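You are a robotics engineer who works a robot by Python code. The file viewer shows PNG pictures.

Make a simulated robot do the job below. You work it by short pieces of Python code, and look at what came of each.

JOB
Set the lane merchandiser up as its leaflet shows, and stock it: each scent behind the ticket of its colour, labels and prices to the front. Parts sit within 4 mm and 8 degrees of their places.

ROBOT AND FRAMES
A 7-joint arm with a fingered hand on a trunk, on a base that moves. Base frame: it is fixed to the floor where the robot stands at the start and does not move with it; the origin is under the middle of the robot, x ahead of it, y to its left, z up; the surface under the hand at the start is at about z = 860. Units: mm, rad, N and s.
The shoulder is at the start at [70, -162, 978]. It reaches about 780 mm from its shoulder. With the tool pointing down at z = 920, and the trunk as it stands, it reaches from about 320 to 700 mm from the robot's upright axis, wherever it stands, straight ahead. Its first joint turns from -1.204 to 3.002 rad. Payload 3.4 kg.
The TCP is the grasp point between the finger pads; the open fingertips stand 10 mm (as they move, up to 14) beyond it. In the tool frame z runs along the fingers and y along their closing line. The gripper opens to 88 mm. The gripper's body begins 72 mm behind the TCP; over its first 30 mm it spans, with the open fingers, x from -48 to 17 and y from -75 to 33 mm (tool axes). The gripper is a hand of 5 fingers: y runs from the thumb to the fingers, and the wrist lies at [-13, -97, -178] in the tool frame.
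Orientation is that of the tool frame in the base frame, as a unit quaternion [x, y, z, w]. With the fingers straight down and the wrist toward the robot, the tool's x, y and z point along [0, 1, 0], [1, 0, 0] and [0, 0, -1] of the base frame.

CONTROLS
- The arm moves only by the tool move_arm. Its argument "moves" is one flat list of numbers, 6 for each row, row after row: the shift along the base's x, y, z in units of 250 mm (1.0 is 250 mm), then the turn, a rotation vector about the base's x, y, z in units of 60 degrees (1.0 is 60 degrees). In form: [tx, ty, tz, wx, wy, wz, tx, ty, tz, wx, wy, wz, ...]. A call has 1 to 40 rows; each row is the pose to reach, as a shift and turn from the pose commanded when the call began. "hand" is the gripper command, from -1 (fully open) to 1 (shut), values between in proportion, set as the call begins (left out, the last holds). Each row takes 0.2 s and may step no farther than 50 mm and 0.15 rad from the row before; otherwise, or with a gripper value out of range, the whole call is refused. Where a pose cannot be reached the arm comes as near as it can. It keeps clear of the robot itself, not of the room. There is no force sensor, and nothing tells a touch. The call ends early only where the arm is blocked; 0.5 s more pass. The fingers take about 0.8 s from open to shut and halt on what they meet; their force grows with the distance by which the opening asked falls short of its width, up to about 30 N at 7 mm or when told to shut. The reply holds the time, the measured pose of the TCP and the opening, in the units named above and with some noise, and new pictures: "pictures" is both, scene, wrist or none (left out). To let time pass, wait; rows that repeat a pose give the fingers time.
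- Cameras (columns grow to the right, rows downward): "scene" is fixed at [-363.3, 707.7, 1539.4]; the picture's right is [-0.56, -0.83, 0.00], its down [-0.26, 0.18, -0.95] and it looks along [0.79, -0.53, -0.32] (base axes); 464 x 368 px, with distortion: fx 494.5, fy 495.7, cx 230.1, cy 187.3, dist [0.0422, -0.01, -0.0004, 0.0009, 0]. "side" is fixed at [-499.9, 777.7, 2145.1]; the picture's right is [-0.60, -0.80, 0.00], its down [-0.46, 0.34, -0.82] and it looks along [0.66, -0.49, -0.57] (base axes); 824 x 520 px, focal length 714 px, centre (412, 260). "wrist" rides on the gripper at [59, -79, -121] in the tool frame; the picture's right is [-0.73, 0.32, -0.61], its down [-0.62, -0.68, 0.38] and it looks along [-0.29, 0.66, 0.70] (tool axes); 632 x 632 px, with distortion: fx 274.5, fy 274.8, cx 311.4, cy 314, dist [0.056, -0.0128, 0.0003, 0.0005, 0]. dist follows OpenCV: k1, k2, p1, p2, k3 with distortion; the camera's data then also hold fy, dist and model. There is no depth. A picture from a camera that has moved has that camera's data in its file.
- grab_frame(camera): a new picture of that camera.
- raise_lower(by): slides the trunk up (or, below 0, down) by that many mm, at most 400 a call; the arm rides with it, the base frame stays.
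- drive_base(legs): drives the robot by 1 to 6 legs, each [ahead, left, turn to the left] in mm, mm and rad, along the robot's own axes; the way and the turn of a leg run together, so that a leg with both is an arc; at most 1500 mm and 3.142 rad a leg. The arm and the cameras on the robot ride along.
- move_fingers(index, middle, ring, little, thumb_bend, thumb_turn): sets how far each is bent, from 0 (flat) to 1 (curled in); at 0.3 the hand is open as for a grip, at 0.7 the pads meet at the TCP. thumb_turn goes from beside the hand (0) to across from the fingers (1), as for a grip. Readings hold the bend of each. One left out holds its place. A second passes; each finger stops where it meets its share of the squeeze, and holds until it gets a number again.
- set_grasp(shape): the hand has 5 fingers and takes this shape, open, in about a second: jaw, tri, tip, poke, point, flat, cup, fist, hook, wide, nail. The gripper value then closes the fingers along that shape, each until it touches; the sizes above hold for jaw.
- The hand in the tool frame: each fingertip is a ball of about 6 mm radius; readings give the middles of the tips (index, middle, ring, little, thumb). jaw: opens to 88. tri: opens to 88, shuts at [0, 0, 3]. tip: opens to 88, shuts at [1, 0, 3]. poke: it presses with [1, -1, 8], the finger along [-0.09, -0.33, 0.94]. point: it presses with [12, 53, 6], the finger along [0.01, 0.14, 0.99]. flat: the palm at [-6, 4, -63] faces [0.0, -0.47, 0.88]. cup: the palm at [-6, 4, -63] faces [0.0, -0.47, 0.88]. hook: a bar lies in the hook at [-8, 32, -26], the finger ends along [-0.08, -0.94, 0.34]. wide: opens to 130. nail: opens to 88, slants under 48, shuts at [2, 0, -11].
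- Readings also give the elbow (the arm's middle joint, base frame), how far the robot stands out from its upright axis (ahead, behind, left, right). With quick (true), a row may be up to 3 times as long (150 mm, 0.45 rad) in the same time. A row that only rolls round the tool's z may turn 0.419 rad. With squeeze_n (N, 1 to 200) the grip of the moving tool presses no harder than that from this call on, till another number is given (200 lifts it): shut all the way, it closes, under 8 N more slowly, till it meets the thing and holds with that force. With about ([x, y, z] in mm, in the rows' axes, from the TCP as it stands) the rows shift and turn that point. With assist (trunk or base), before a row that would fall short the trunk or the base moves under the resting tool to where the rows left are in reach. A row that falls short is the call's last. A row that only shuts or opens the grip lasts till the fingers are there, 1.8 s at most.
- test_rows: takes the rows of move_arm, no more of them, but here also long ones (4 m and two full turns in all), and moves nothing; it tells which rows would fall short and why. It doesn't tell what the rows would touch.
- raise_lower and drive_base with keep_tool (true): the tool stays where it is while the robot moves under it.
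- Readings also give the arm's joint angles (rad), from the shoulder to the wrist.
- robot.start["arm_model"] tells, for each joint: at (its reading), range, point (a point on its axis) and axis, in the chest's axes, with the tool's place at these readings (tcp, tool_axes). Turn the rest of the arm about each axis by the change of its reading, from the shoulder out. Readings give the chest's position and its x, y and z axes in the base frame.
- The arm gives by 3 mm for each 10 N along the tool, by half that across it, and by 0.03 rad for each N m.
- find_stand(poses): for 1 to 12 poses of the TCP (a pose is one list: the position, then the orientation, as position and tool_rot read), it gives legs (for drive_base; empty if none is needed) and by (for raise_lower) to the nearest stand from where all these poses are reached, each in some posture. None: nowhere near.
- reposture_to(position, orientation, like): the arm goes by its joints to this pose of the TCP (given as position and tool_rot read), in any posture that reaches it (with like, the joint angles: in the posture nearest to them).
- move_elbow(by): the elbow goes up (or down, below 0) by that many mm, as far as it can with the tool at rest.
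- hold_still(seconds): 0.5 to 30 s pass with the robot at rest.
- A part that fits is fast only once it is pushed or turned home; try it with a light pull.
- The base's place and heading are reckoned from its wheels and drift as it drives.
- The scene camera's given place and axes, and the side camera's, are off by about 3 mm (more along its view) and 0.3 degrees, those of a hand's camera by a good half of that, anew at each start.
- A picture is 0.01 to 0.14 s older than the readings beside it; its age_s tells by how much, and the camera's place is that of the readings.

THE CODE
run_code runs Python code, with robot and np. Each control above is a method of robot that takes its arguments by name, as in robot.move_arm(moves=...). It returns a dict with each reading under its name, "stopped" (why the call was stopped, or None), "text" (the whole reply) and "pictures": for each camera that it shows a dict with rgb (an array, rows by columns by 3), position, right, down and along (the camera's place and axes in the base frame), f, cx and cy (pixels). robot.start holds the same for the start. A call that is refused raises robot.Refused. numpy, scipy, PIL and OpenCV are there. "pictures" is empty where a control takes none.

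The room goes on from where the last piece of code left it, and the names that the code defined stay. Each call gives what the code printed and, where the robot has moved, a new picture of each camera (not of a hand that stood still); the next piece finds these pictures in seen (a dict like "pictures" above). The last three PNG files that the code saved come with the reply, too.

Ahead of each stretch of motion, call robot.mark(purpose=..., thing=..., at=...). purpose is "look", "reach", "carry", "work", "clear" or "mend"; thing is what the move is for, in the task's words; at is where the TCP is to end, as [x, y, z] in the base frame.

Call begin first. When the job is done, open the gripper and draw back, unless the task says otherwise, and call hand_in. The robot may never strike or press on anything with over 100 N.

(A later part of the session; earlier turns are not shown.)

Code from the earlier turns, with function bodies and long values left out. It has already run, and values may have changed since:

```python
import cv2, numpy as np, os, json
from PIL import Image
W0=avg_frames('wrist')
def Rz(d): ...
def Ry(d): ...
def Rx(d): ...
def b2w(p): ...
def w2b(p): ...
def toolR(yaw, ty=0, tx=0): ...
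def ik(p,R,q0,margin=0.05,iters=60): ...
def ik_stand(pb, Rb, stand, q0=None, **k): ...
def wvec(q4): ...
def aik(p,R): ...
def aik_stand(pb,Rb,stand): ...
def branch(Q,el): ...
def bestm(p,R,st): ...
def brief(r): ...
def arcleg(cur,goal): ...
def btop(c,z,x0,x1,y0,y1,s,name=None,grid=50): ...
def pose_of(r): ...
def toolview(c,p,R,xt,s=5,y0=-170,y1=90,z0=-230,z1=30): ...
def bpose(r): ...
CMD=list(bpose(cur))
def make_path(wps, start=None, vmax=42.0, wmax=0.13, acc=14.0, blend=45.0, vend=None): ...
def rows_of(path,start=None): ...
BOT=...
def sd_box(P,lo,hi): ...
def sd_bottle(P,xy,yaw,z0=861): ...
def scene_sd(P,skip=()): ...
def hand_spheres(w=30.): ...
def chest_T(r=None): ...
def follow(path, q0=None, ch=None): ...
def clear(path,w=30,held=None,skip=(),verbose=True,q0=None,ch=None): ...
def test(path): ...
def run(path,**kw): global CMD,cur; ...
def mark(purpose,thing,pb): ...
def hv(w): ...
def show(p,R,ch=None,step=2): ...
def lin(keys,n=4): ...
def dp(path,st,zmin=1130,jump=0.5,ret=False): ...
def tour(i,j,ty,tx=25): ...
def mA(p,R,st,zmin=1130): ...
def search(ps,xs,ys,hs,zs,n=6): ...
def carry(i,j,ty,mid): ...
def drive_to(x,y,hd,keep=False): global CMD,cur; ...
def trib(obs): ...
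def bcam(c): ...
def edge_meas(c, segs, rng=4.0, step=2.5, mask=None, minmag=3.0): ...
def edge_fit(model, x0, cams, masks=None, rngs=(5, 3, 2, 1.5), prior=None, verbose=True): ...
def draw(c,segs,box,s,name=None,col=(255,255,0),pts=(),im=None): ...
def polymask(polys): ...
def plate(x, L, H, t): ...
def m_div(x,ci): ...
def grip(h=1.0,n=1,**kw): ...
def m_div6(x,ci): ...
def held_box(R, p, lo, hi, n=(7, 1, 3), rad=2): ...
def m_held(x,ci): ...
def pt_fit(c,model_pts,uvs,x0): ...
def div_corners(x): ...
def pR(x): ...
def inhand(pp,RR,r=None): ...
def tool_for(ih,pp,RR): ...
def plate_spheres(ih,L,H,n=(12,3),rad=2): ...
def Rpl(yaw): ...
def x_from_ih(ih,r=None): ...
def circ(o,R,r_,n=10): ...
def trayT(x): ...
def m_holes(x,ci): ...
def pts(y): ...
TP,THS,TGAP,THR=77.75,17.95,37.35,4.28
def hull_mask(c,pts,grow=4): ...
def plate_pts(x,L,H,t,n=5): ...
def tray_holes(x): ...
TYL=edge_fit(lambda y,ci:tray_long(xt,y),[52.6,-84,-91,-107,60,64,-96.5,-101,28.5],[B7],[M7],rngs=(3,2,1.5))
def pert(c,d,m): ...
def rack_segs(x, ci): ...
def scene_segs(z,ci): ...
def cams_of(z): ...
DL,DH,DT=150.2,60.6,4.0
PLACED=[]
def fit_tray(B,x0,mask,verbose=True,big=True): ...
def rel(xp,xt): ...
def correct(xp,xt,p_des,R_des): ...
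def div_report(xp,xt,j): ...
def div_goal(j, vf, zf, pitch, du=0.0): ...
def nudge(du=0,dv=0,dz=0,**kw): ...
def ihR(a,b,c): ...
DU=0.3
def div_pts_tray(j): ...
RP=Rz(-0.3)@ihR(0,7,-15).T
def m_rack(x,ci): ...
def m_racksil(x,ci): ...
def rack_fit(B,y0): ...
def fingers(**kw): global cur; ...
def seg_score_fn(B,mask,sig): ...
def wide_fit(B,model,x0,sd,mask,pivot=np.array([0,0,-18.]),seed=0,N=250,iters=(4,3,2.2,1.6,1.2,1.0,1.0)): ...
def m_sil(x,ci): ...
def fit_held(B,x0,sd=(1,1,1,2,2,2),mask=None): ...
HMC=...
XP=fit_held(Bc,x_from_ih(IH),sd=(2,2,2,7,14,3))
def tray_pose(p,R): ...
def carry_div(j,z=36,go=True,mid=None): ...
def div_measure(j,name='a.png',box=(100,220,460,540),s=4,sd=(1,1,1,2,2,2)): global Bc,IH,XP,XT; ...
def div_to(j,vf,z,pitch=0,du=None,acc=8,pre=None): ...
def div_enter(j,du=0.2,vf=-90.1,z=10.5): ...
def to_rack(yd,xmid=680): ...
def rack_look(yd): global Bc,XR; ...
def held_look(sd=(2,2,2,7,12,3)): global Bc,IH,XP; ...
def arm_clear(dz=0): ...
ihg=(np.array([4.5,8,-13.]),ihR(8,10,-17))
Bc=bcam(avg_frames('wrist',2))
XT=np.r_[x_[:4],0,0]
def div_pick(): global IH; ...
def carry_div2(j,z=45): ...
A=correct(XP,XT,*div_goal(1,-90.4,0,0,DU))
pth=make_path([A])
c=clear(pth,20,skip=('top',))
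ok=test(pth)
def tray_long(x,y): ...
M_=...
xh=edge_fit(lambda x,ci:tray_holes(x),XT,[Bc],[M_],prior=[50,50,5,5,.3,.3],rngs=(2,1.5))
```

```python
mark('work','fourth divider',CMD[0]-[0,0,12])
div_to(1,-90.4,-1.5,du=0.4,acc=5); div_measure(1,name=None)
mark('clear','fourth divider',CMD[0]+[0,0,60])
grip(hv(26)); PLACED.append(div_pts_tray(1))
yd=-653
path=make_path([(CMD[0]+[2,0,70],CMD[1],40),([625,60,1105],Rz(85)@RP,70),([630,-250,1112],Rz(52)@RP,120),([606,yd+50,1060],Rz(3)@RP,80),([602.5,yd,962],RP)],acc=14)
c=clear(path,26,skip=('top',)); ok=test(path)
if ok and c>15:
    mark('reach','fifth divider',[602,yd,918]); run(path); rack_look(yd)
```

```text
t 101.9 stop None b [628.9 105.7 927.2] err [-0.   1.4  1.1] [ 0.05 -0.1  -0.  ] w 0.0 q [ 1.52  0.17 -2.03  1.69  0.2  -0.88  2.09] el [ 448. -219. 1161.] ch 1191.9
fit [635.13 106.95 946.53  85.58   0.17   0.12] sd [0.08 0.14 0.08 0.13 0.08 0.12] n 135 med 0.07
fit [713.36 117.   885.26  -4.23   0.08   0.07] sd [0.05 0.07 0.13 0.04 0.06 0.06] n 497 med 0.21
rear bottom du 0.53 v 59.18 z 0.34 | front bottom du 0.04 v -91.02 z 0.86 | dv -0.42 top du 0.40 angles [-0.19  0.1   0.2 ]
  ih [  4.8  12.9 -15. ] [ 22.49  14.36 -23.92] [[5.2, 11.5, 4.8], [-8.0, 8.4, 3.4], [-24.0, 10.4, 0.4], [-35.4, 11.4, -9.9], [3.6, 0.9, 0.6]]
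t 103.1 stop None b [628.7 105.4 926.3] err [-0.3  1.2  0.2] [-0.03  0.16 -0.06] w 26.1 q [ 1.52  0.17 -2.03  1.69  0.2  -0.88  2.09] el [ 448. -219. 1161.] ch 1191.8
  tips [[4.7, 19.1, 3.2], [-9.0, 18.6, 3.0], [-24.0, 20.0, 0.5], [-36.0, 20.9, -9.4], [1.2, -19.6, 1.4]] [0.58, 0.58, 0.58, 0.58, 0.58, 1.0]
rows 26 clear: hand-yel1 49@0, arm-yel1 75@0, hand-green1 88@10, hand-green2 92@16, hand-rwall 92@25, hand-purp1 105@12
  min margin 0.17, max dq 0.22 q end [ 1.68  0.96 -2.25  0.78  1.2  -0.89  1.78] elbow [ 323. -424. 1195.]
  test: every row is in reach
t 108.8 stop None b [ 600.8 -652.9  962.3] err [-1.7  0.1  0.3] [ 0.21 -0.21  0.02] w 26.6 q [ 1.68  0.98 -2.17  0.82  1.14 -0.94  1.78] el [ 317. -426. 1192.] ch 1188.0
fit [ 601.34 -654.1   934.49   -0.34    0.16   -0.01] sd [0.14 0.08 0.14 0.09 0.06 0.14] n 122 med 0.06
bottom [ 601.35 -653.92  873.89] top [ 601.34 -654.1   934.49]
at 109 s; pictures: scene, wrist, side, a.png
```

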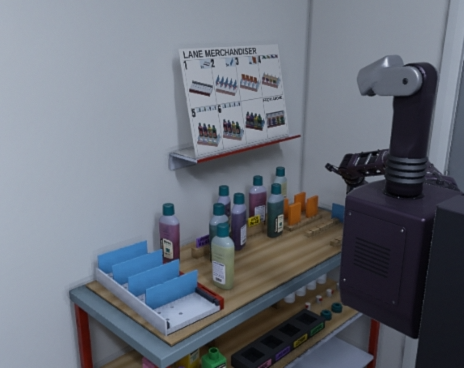

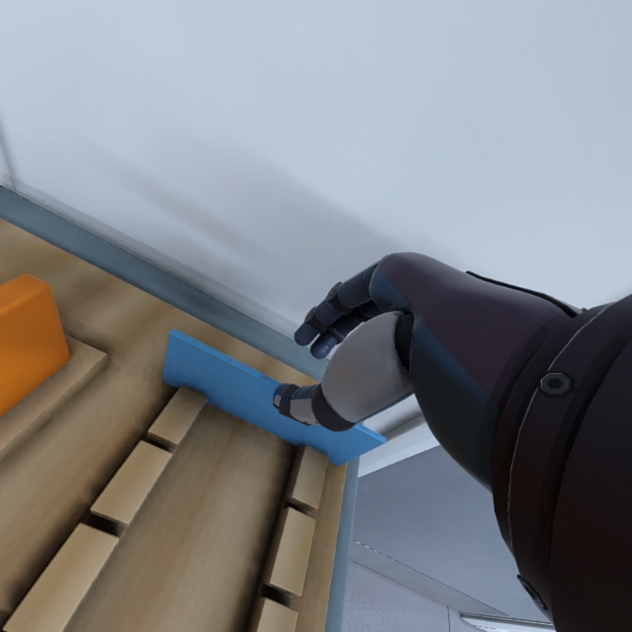

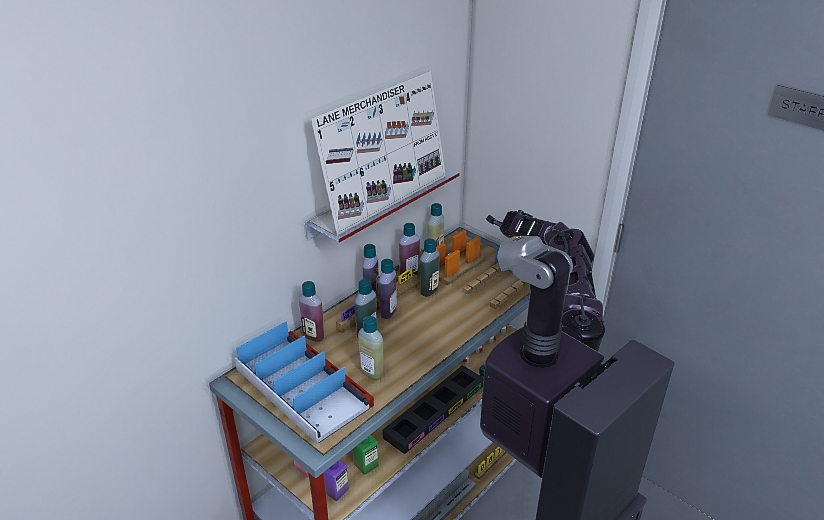

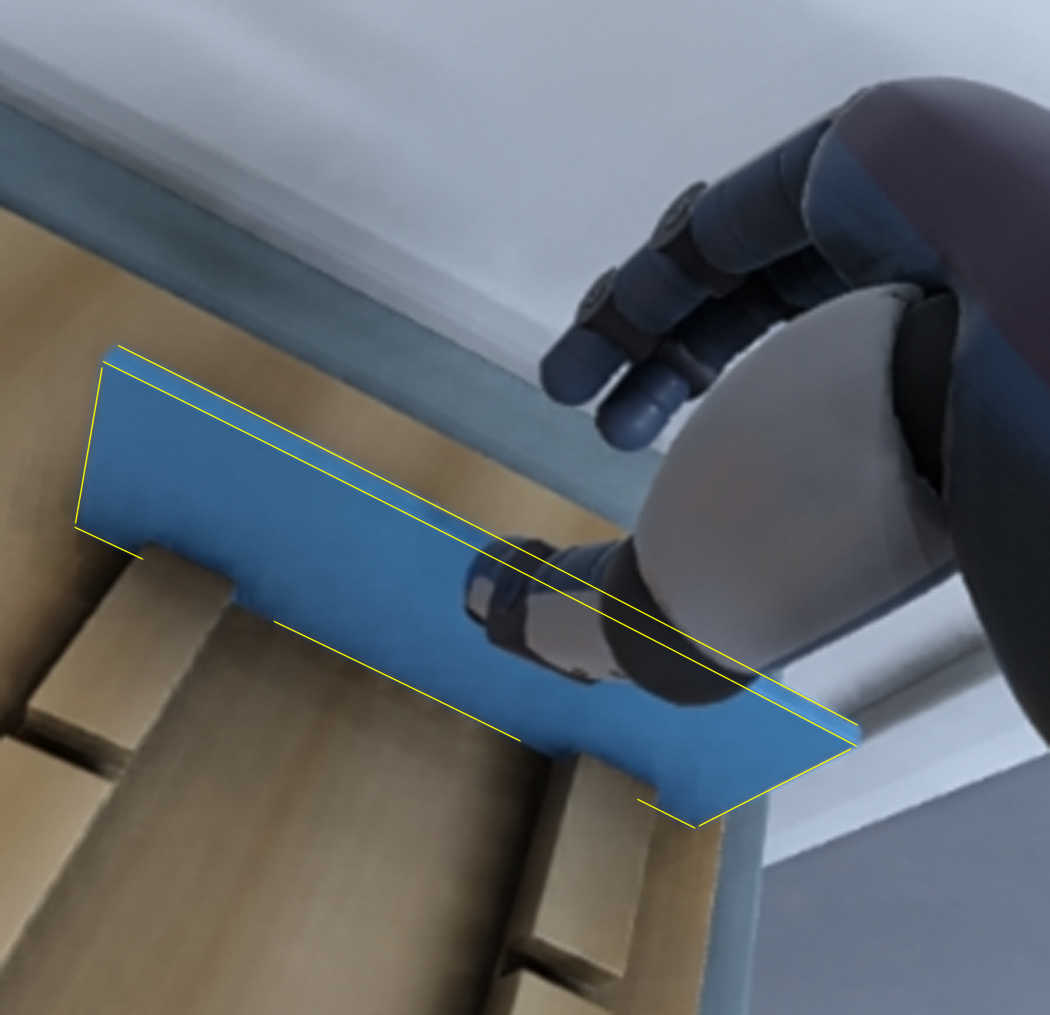

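```python
ih1=(np.array([5,-8,-15.3]),ihR(5,-9.3,-15.5))
o,Rch=chest_T(); st=(o[0],o[1],np.degrees(np.arctan2(Rch[1,0],Rch[0,0])),o[2])
for nm,ih in(('1',ih1),('g',ihg)):
    for z in(0,45,100,170): print(nm,z,mA(*tool_for(ih,*tray_pose(*div_goal(0,-90,z,0))),st)[:2])
Bs=bcam(dict(seen['wrist'])) 
import glob; print(sorted(glob.glob('pics/*'))[-12:])
```

```text
1 0 (np.float64(0.4725141353665135), array([ 1.68,  0.07, -1.98,  1.7 ,  1.01, -0.94,  1.9 ]))
1 45 (np.float64(0.4627276077322238), array([ 1.84,  0.06, -2.01,  1.73,  1.17, -0.89,  1.89]))
1 100 (np.float64(0.4805400930575137), array([ 1.97,  0.08, -1.96,  1.74,  1.34, -0.91,  1.8 ]))
1 170 (np.float64(0.475465890478251), array([ 2.17,  0.07, -1.97,  1.69,  1.62, -0.88,  1.65]))
g 0 (np.float64(0.29359759285893317), array([ 1.82, -0.08, -2.23,  1.92,  0.56, -1.12,  2.5 ]))
g 45 (np.float64(0.3265160360833059), array([ 1.95, -0.06, -2.18,  1.97,  0.68, -1.09,  2.47]))
g 100 (np.float64(0.37292879419993114), array([ 2.1 , -0.03, -2.12,  2.  ,  0.83, -1.03,  2.4 ]))
g 170 (np.float64(0.4190590310095184), array([ 2.29,  0.02, -2.06,  1.98,  1.07, -0.95,  2.25]))
['pics/290_wrist.json', 'pics/290_wrist.png', 'pics/291_wrist.json', 'pics/291_wrist.png', 'pics/292_wrist.json', 'pics/292_wrist.png', 'pics/293_scene.json', 'pics/293_scene.png', 'pics/293_side.json', 'pics/293_side.png', 'pics/293_wrist.json', 'pics/293_wrist.png']
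at 109 s; pictures: none, as the robot has not moved
```

```python
print(open('pics/293_wrist.json').read()[:700])
def load(fn):
    j=json.load(open(fn)); c=dict(W0); c.pop('_f',None)
    j=j.get('camera',j)
    for k in('position','right','down','along'): c[k]=np.array(j[k],float)
    c['rgb']=np.array(Image.open(fn.replace('.json','.png')).convert('RGB')); return c
fs=sorted(glob.glob('pics/*_wrist.json'),key=lambda f:int(os.path.basename(f).split('_')[0])); last=None
try:
    for f in fs[-45:]:
        c=load(f); p=w2b(c['position']).round()
        if last is None or np.abs(p-last).max()>3: print(f,p)
        last=p
except Exception as e: print('err',e)
```

```text
{"position": [725.7, -428.6, 1085.3], "right": [-0.8067, -0.4054, 0.43], "down": [-0.5906, 0.5298, -0.6086], "along": [0.019, -0.745, -0.6668], "f": 274.5, "cx": 311.4, "cy": 314.0, "fy": 274.8, "dist": [0.056, -0.0128, 0.0003, 0.0005, 0], "model": "radial", "age_s": 0.037}
pics/230_wrist.json [ 760.  102. 1064.]
pics/235_wrist.json [ 759.  105. 1054.]
pics/240_wrist.json [ 756.  105. 1044.]
pics/248_wrist.json [ 596.   41. 1236.]
pics/252_wrist.json [ 633. -519. 1083.]
pics/260_wrist.json [ 523.  129. 1091.]
pics/266_wrist.json [ 509.   98. 1056.]
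pics/274_wrist.json [ 506.   97. 1043.]
pics/279_wrist.json [ 507.  100. 1036.]
pics/284_wrist.json [ 506.   98. 1023.]
pics/290_wrist.json [ 630. -560. 1085.]
at 109 s; pictures: none, as the robot has not moved
```

```python
Bq=bcam(load('pics/260_wrist.json'))
M_=HMC|polymask([[(185,345),(212,255),(310,215),(450,300),(440,440),(372,492)]])
xq=edge_fit(lambda x,ci:tray_holes(x)+tray_long(x,TYL),[712.8,117.1,887,-4.2,0,0],[Bq],[M_],prior=[50,50,5,5,.25,.25],rngs=(3,2,1.5))
def tray_end(x,y):
    f,o,R=trayT(x); ue,sw,h=y; u0=-2*TP
    return [(f(ue,-80,0),f(ue,50,0)),(f(ue,52.6,1),f(ue,52.6,h)),(f(ue,53,h),f(ue,59,h)),(f(u0-sw/2,53,h),f(u0-sw/2,59,h)),(f(u0+sw/2,53,h),f(u0+sw/2,59,h)),(f(ue+.5,52.6,0),f(u0-3.5,52.6,0)),(f(ue,64.5,-3),f(ue,64.5,23))]
ye=edge_fit(lambda y,ci:tray_end(xq,y),[-167.5,5.5,14],[Bq],[M_],rngs=(3,2,1.5))
draw(Bq,tray_holes(xq)+tray_long(xq,TYL)+tray_end(xq,ye),(0,420,240,632),5,'a.png')
```

```text
fit [712.82 117.15 887.27  -4.24   0.21   0.11] sd [0.05 0.06 0.16 0.03 0.09 0.08] n 485 med 0.07
fit [-167.57    6.08   15.11] sd [0.02 0.13 0.34] n 76 med 0.09
at 109 s; pictures: a.png
```

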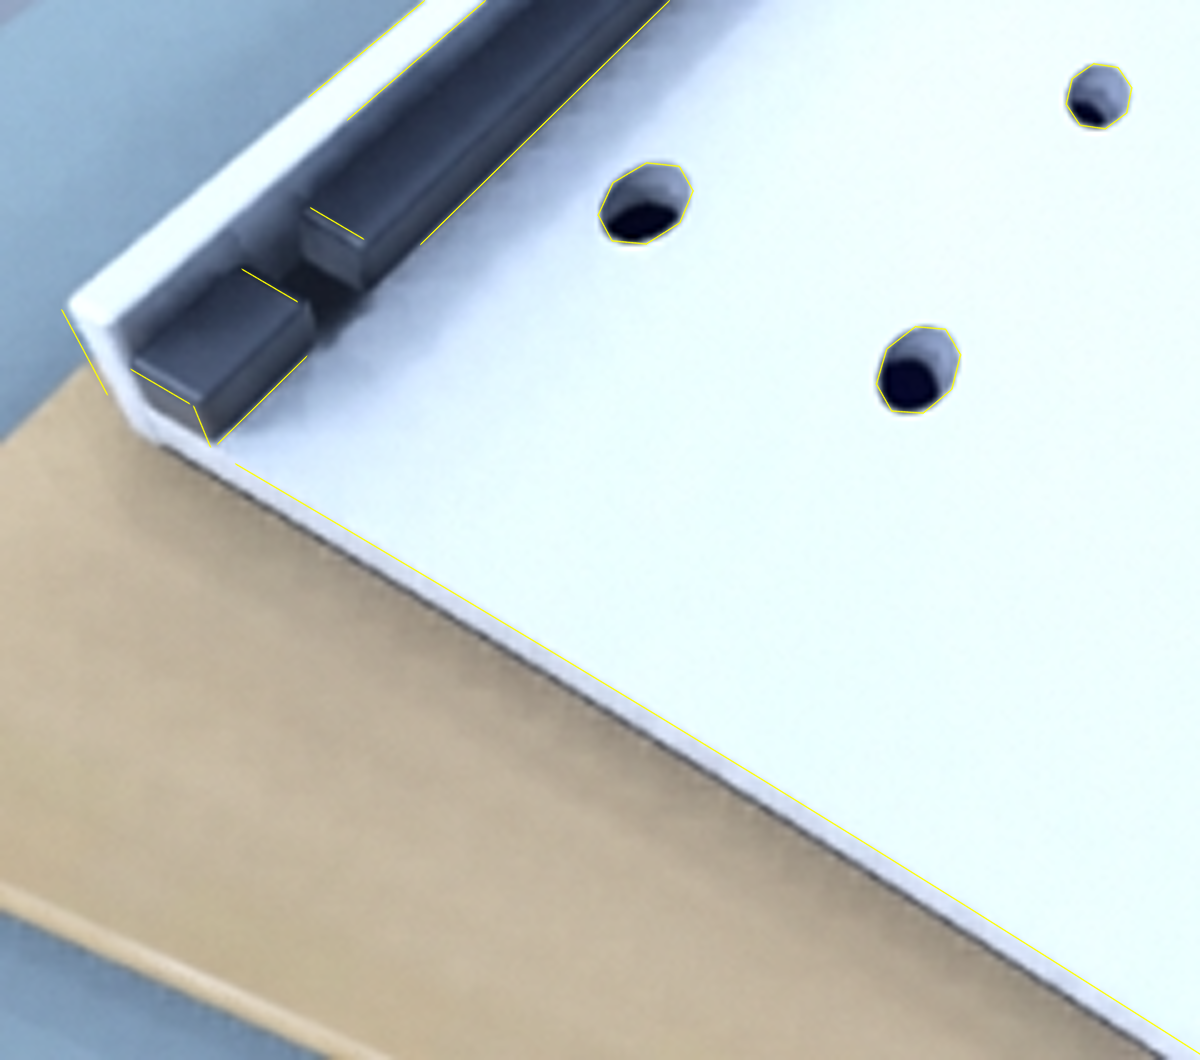

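```python
import inspect
pp,RR=pR(XR); bot=pp+RR@[0,0,-DH]; print(bot)
g=[pp[0]+0.7,bot[1]-0.5,918]
mark('reach','divider',g)
run(make_path([([pp[0]+0.7,pp[1]+0.3,940],RP,8),(g,RP)],acc=9))
fingers(index=0.75,middle=0.75,thumb_bend=0.75); IH=ih1
def tray_all(x): 
    f,o,R=trayT(x); return tray_holes(x)+tray_long(x,TYL)+[(f(-167.57,-80,0),f(-167.57,-15,0)),(f(-167.57,-15,0),f(-167.57,50,0))]
def fit_tray(B,x0,mask,verbose=True,big=True):
    f,o,R=trayT(x0); m=mask.copy()
    for pts_ in PLACED: m|=hull_mask(B,[o+R@p for p in pts_],4)
    x=np.array(x0,float)
    if big: x=edge_fit(lambda x,ci:tray_all(x),x,[B],[m],prior=[5,5,2,2,.2,.2],rngs=(6,4),verbose=False)
    x0=x.copy(); x0[4:6]=0
    return edge_fit(lambda x,ci:tray_all(x),x0,[B],[m],prior=[50,50,5,5,.25,.25],rngs=(3,2,1.5),verbose=verbose)
print(DU)
```

```text
[ 601.35 -653.92  873.89]
t 110.0 stop None b [ 602.4 -652.5  916.6] err [ 0.3  2.  -1.4] [ 0.22 -0.09  0.01] w 26.6 q [ 1.53  0.93 -2.14  0.71  1.15 -0.85  1.8 ] el [ 330. -419. 1166.] ch 1187.9
t 111.2 b [ 602.  -652.1  918. ] w 0.0 [[4.6, 0.6, -1.4], [-8.8, 1.7, -2.3], [-24.0, 20.0, 0.5], [-36.0, 20.9, -9.4], [0.9, -9.9, 3.8]] [0.73, 0.73, 0.58, 0.58, 0.7, 1.0]
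0.3
at 111 s; pictures: scene, wrist, side
```

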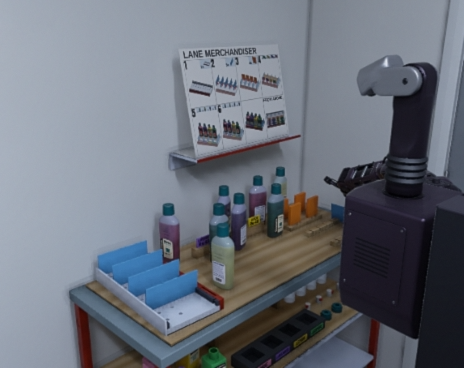

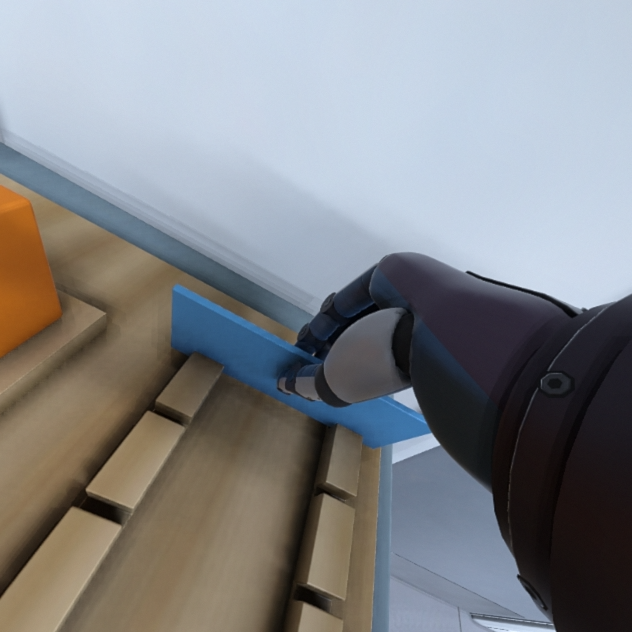

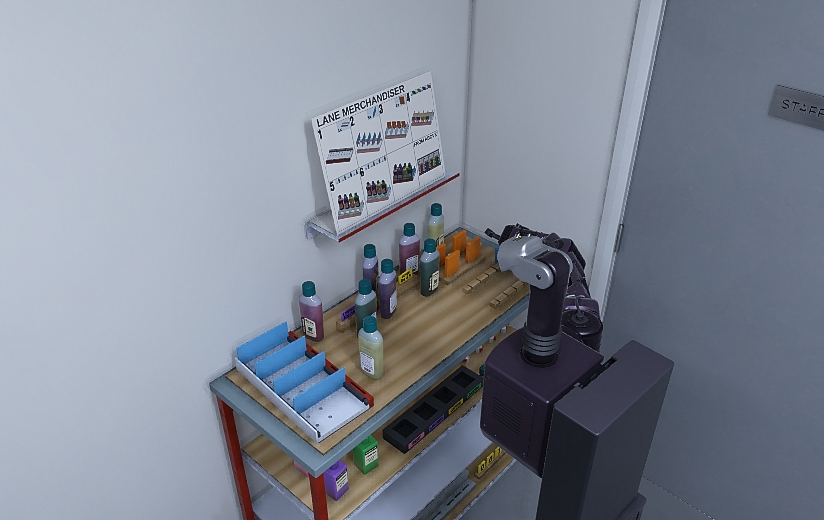

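```python
pS,RS=tool_for(IH,*tray_pose(*div_goal(0,-91.5,45,0,DU)))
mark('carry','divider',pS-[0,0,45])
if carry_div2(0): div_measure(0,sd=(2,2,2,6,9,4))
```

```text
rows 27 clear: held-yel1 36@17, held-green2 45@8, hand-yel1 68@18, held-green1 70@14, held-purp1 73@11, hand-rwall 95@0
  min margin 0.21, max dq 0.18 q end [ 1.95  0.01 -2.14  1.73  1.22 -0.76  1.96] elbow [ 437. -172. 1288.]
  test: every row is in reach
rows 1 clear: hand-yel1 80@0, arm-yel1 113@0, hand-green1 205@0, hand-pink1 218@0, arm-green1 246@0, arm-ledge 277@0
  min margin 0.39, max dq 0.14 q end [ 1.84 -0.01 -2.18  1.7   1.08 -0.76  2.04] elbow [ 446. -167. 1254.]
t 117.0 stop None b [563.6 113.7 972.4] err [ 0.4  1.8 -1.5] [-0.04 -0.22 -0.01] w 0.0 q [ 1.78  0.09 -1.93  1.73  1.13 -0.97  1.85] el [ 446. -194. 1243.] ch 1188.5
fit [556.8  114.5  990.92  85.19  -0.85   2.23] sd [0.06 0.24 0.13 0.07 0.06 0.18] n 140 med 0.11
fit [710.35 118.92 886.53  -4.36   0.     0.1 ] sd [0.07 0.09 0.33 0.04 0.14 0.2 ] n 128 med 0.05
rear bottom du 4.16 v 56.58 z 40.65 | front bottom du 2.91 v -93.50 z 46.51 | dv -2.96 top du 2.56 angles [-0.44 -0.95  2.24]
  ih [  6.   -9.1 -16.5] [  5.38 -10.05 -17.65] [[5.3, -2.2, -3.3], [-9.0, -2.6, -5.1], [-24.0, 20.0, 0.5], [-36.0, 20.9, -9.4], [2.2, -12.7, 4.0]]
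at 117 s; pictures: scene, wrist, side, a.png
```

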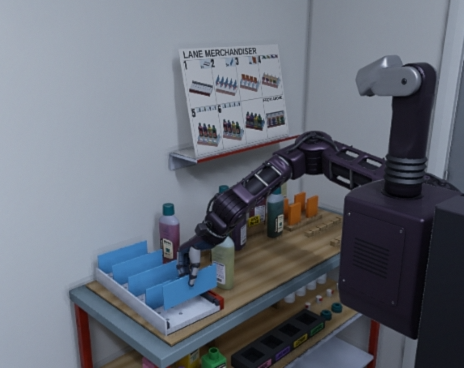

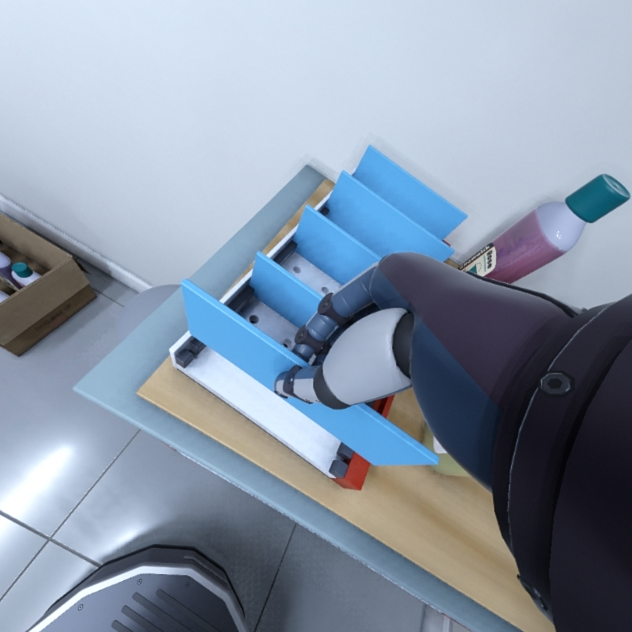

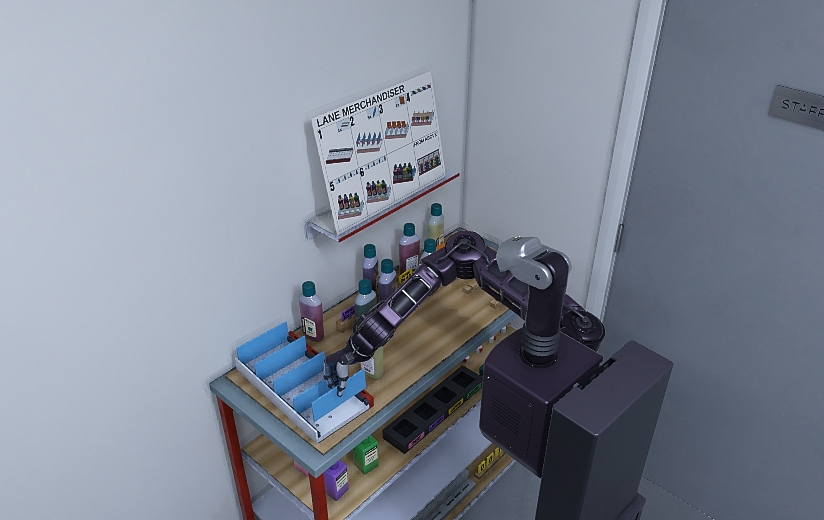

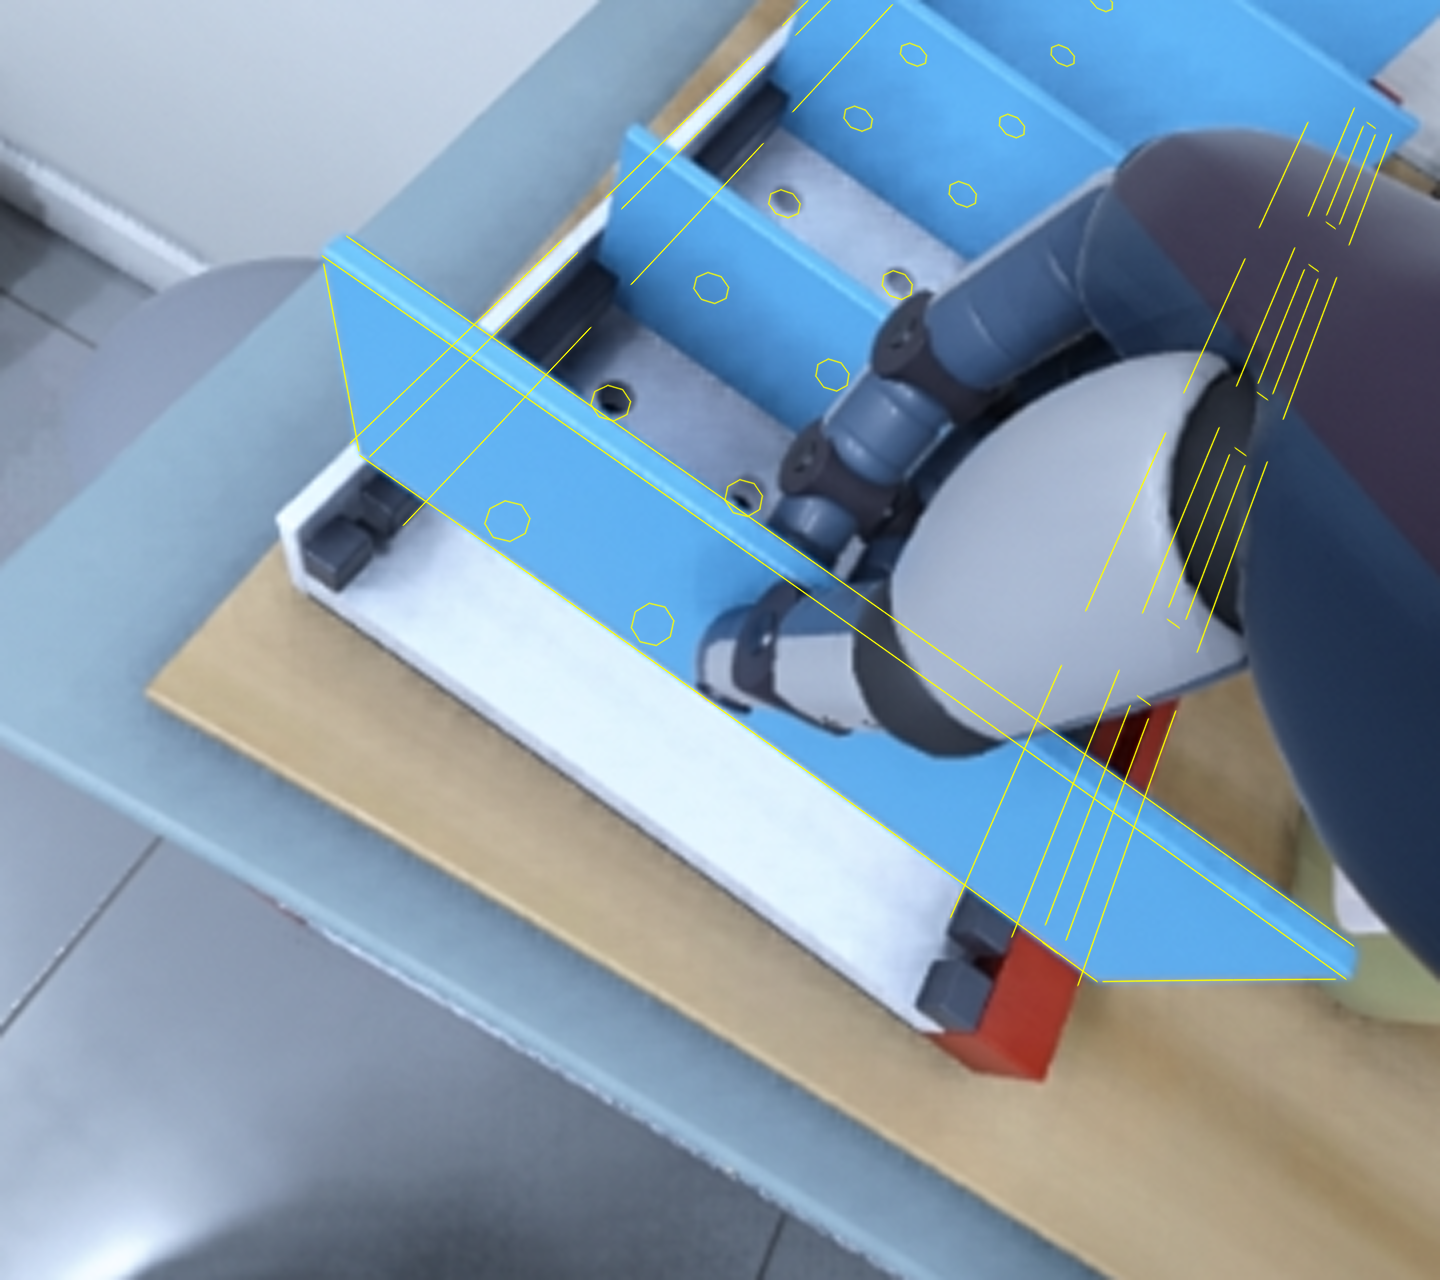

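```python
div_to(0,-92.1,17.5,pre=29); div_measure(0)
```

```text
t 118.1 stop None b [559.8 113.8 948. ] err [-0.9  1.8  0.3] [-0.17 -0.15  0.04] w 0.0 q [ 1.7   0.11 -1.95  1.74  1.04 -0.93  1.88] el [ 449. -203. 1216.] ch 1188.5
fit [554.58 112.55 966.27  85.54   0.11   0.52] sd [0.06 0.24 0.15 0.08 0.05 0.19] n 138 med 0.11
fit [710.9  117.85 887.24  -4.25   0.3    0.  ] sd [0.07 0.07 0.25 0.07 0.33 0.14] n 173 med 0.05
rear bottom du 0.16 v 57.76 z 17.45 | front bottom du -0.38 v -92.42 z 19.60 | dv -1.83 top du 0.00 angles [-0.21  0.11  0.82]
  ih [  4.7  -7.8 -16.7] [  5.51 -10.14 -18.02] [[5.3, -2.2, -3.3], [-9.0, -2.6, -5.1], [-24.0, 20.0, 0.5], [-36.0, 20.9, -9.4], [2.2, -12.7, 4.0]]
at 118 s; pictures: scene, wrist, side, a.png
```

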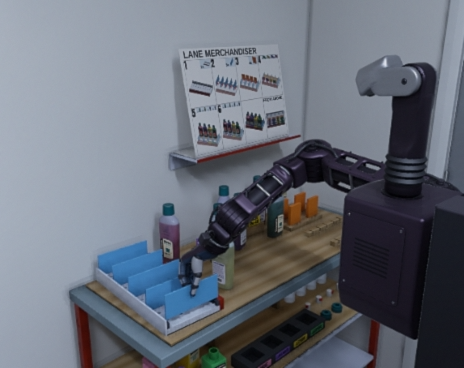

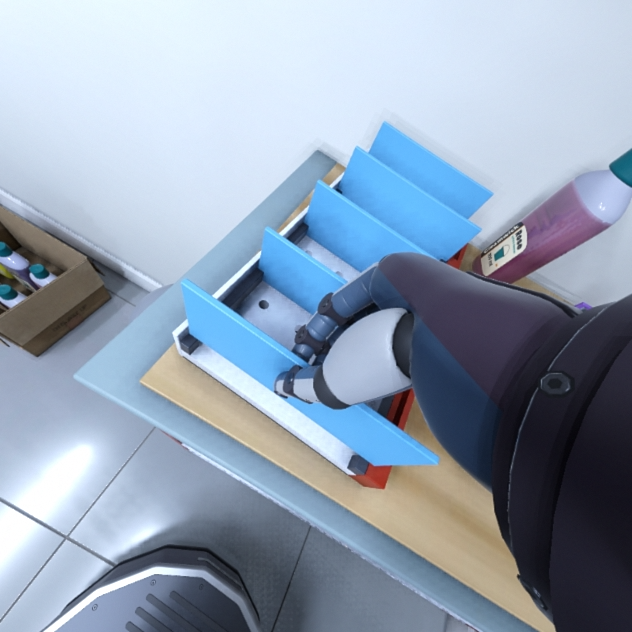

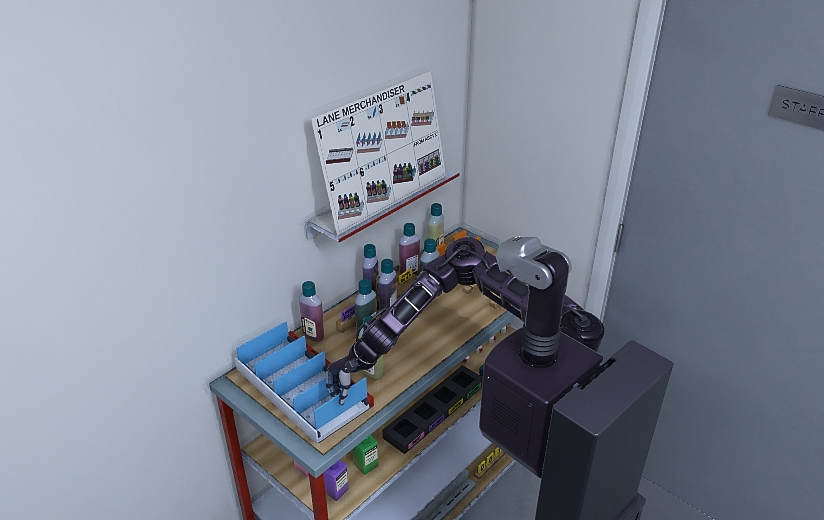

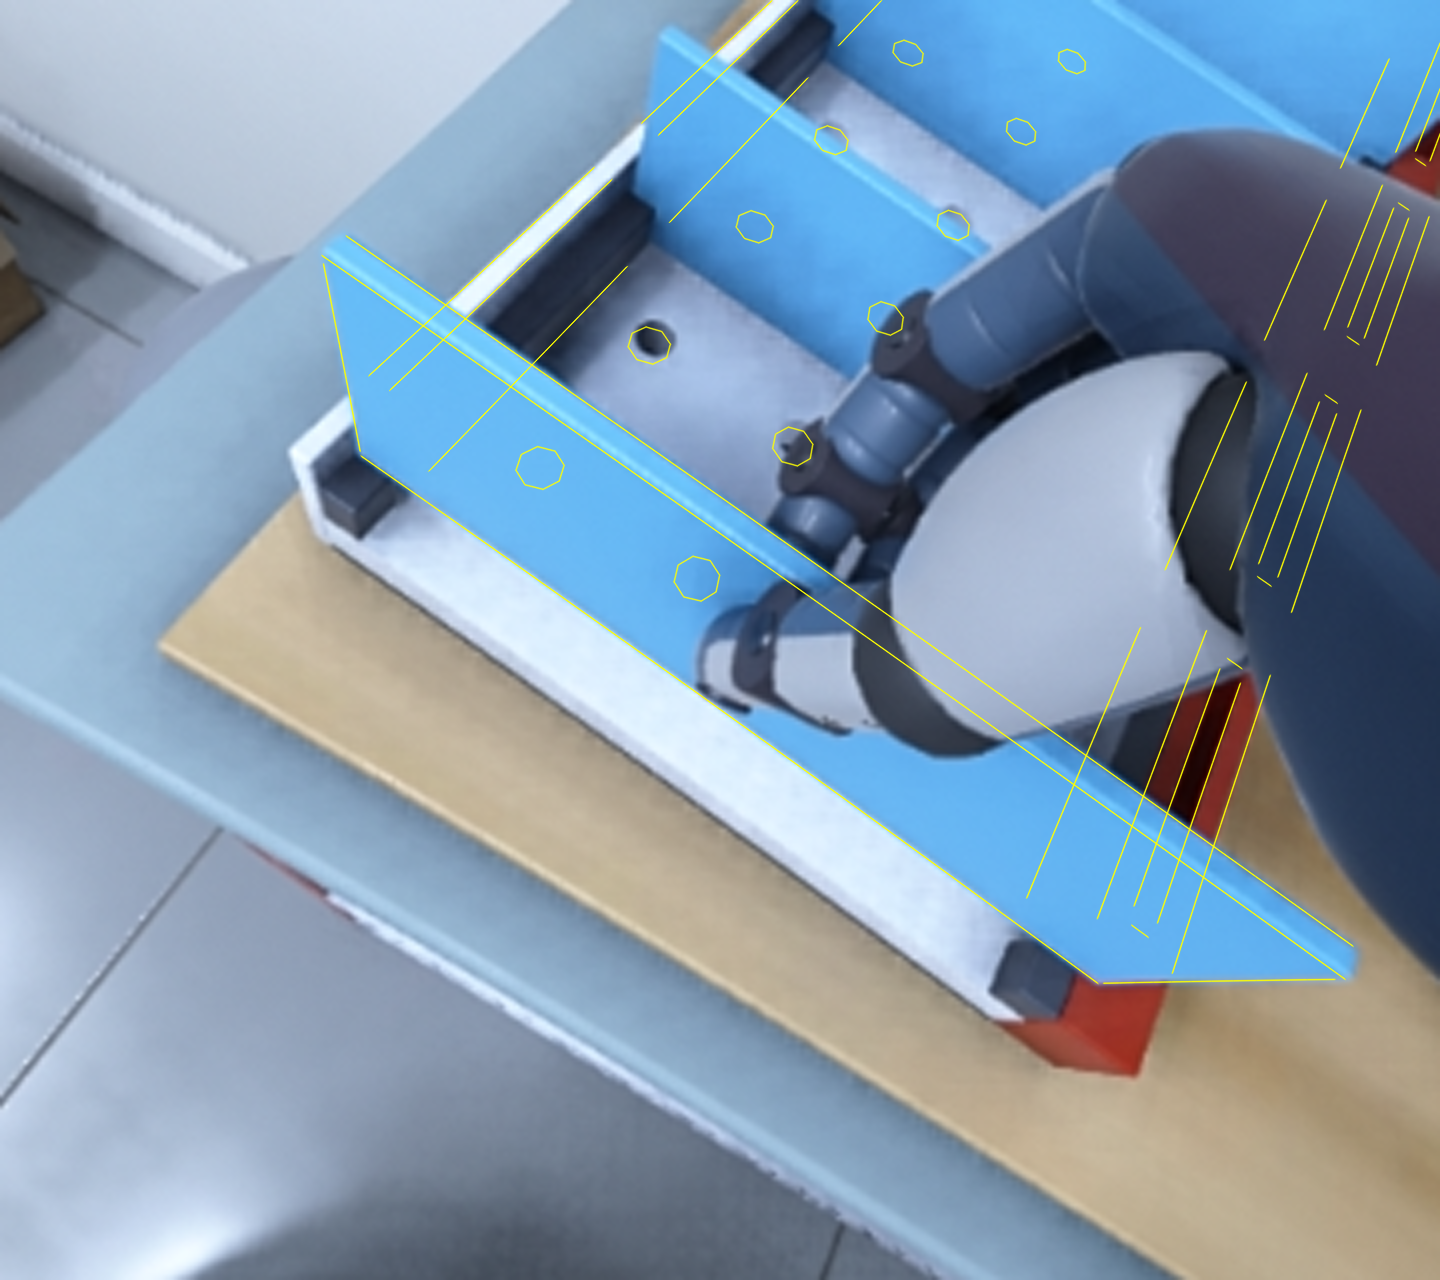

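```python
div_enter(0,du=0.25); div_measure(0)
```

```text
t 119.5 stop None b [558.7 114.9 942.3] err [-2.4  1.2  2.6] [-0.06  0.19 -0.12] w 0.0 q [ 1.68  0.11 -1.95  1.73  1.02 -0.92  1.89] el [ 447. -200. 1212.] ch 1188.0
fit [553.38 113.22 960.72  85.35   0.49   0.34] sd [0.06 0.23 0.15 0.07 0.05 0.18] n 140 med 0.11
fit [710.16 116.7  886.58  -4.3    0.54   0.13] sd [0.04 0.06 0.27 0.04 0.23 0.11] n 184 med 0.05
rear bottom du -0.68 v 59.63 z 12.18 | front bottom du -1.58 v -90.55 z 14.50 | dv 0.04 top du -0.75 angles [-0.35  0.36  0.88]
  ih [  4.6  -8.  -16.9] [  5.78 -10.08 -18.69] [[4.6, -3.3, -3.8], [-8.1, -2.9, -5.4], [-24.0, 20.0, 0.5], [-36.0, 20.9, -9.4], [2.2, -12.7, 4.0]]
at 120 s; pictures: scene, wrist, side, a.png
```

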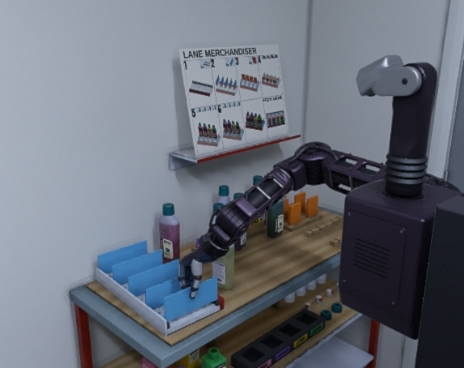

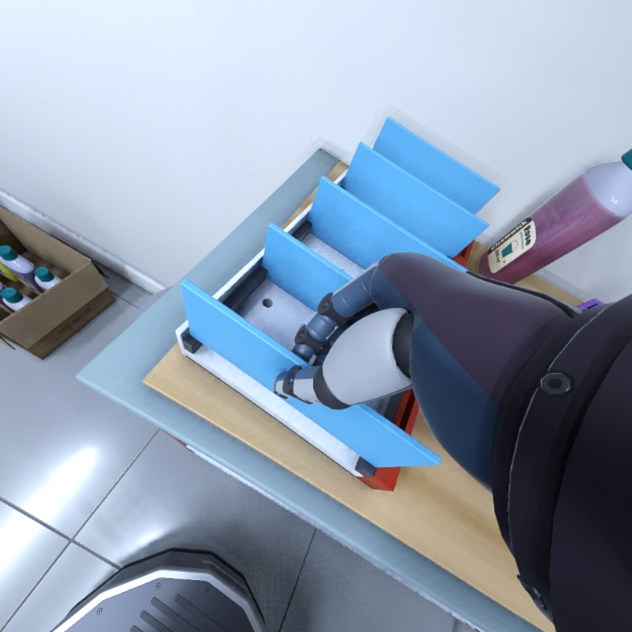

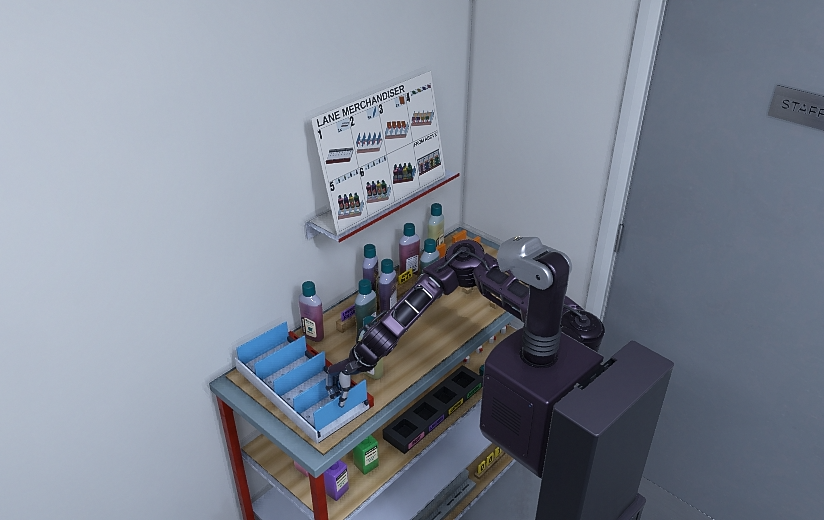

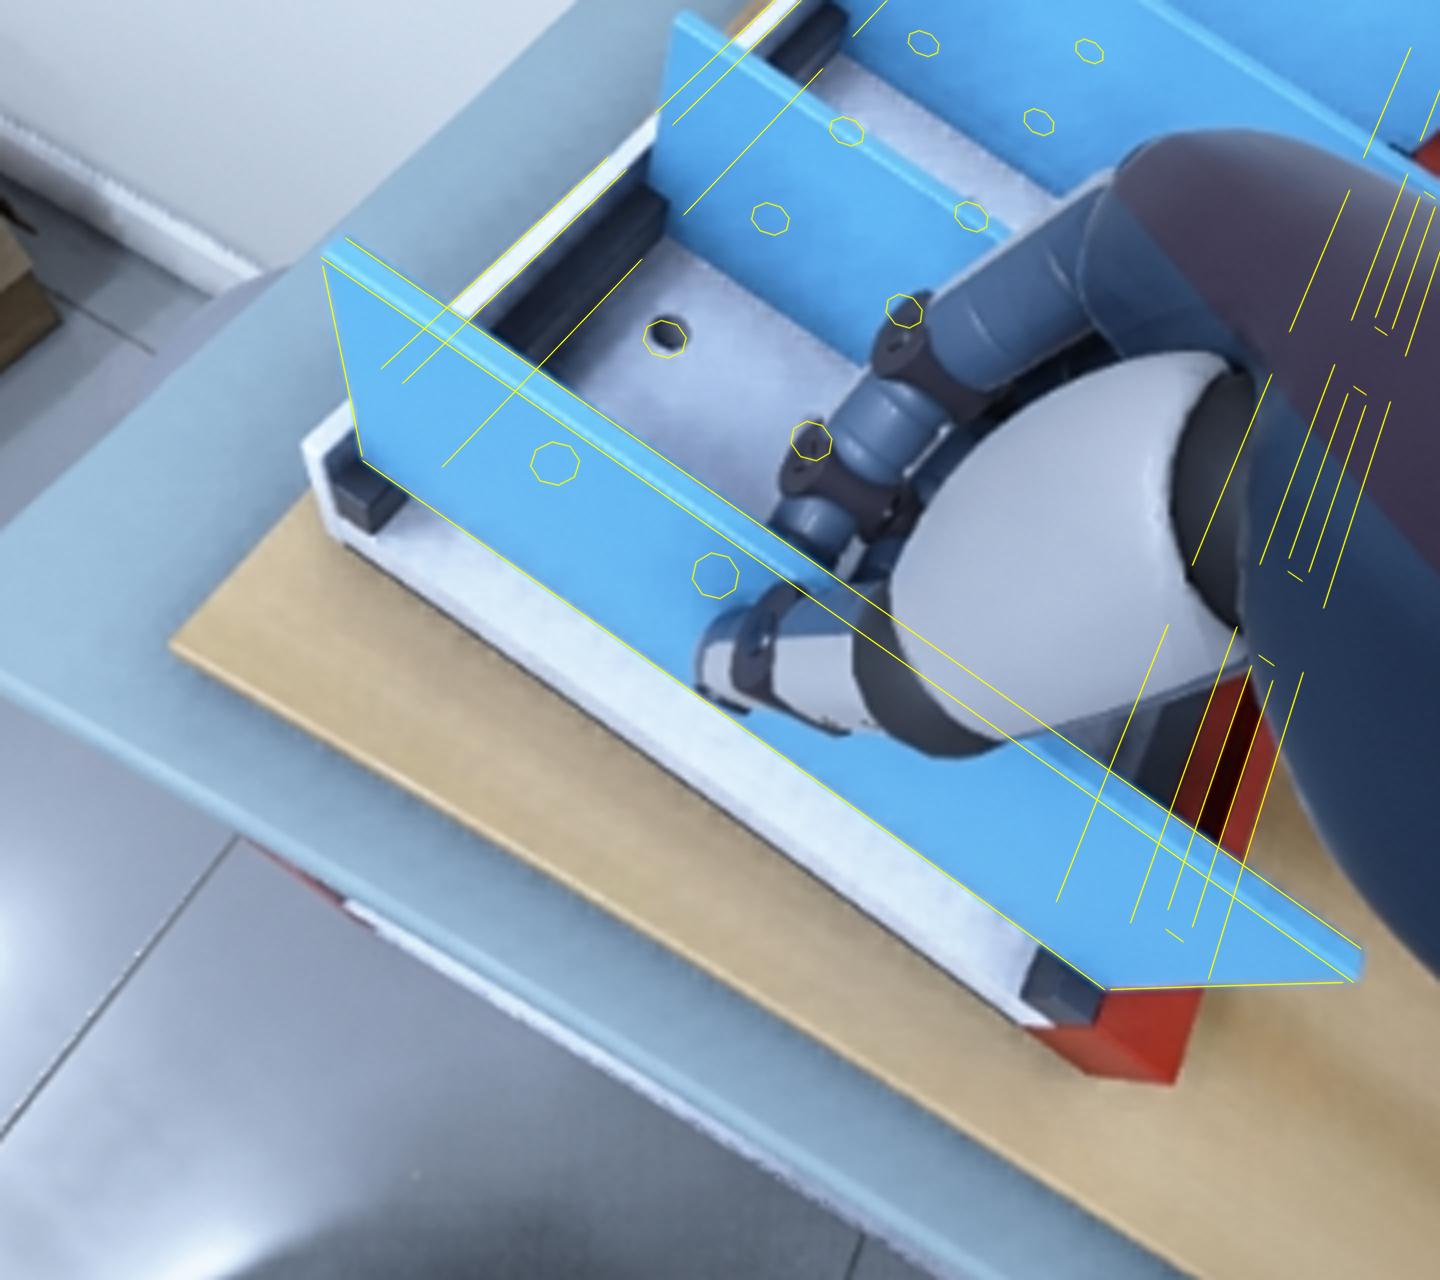

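```python
Rt=trayT(XT)[2]; p=CMD[0].copy(); Rn=Rz(0.3)@CMD[1]
run([(p+Rt@[0.8,0,2.5],Rn),(p+Rt@[1.3,0,2.0],Rn),(p+Rt@[1.3,0,0.5],Rn),(p+Rt@[1.3,0,-1.0],Rn)]); div_measure(0)
```

```text
t 120.5 stop None b [561.  115.3 942.1] err [-1.4  1.6  3.4] [-0.01  0.11  0.07] w 0.0 q [ 1.68  0.12 -1.95  1.73  1.02 -0.91  1.87] el [ 450. -204. 1214.] ch 1188.0
fit [553.   113.9  959.8   85.43   0.75   0.41] sd [0.05 0.22 0.13 0.07 0.05 0.17] n 141 med 0.11
fit [709.29 117.89 885.58  -4.26   0.46   0.17] sd [0.05 0.06 0.24 0.04 0.22 0.11] n 191 med 0.04
rear bottom du -0.50 v 59.19 z 12.16 | front bottom du -1.29 v -90.99 z 14.42 | dv -0.40 top du -0.28 angles [-0.31  0.58  0.86]
  ih [  4.8 -10.5 -15.7] [  6.29  -9.9  -18.72] [[4.6, -3.3, -3.8], [-8.0, -3.3, -7.2], [-24.0, 20.0, 0.5], [-36.0, 20.9, -9.4], [2.2, -12.7, 4.0]]
at 121 s; pictures: scene, wrist, side, a.png
```

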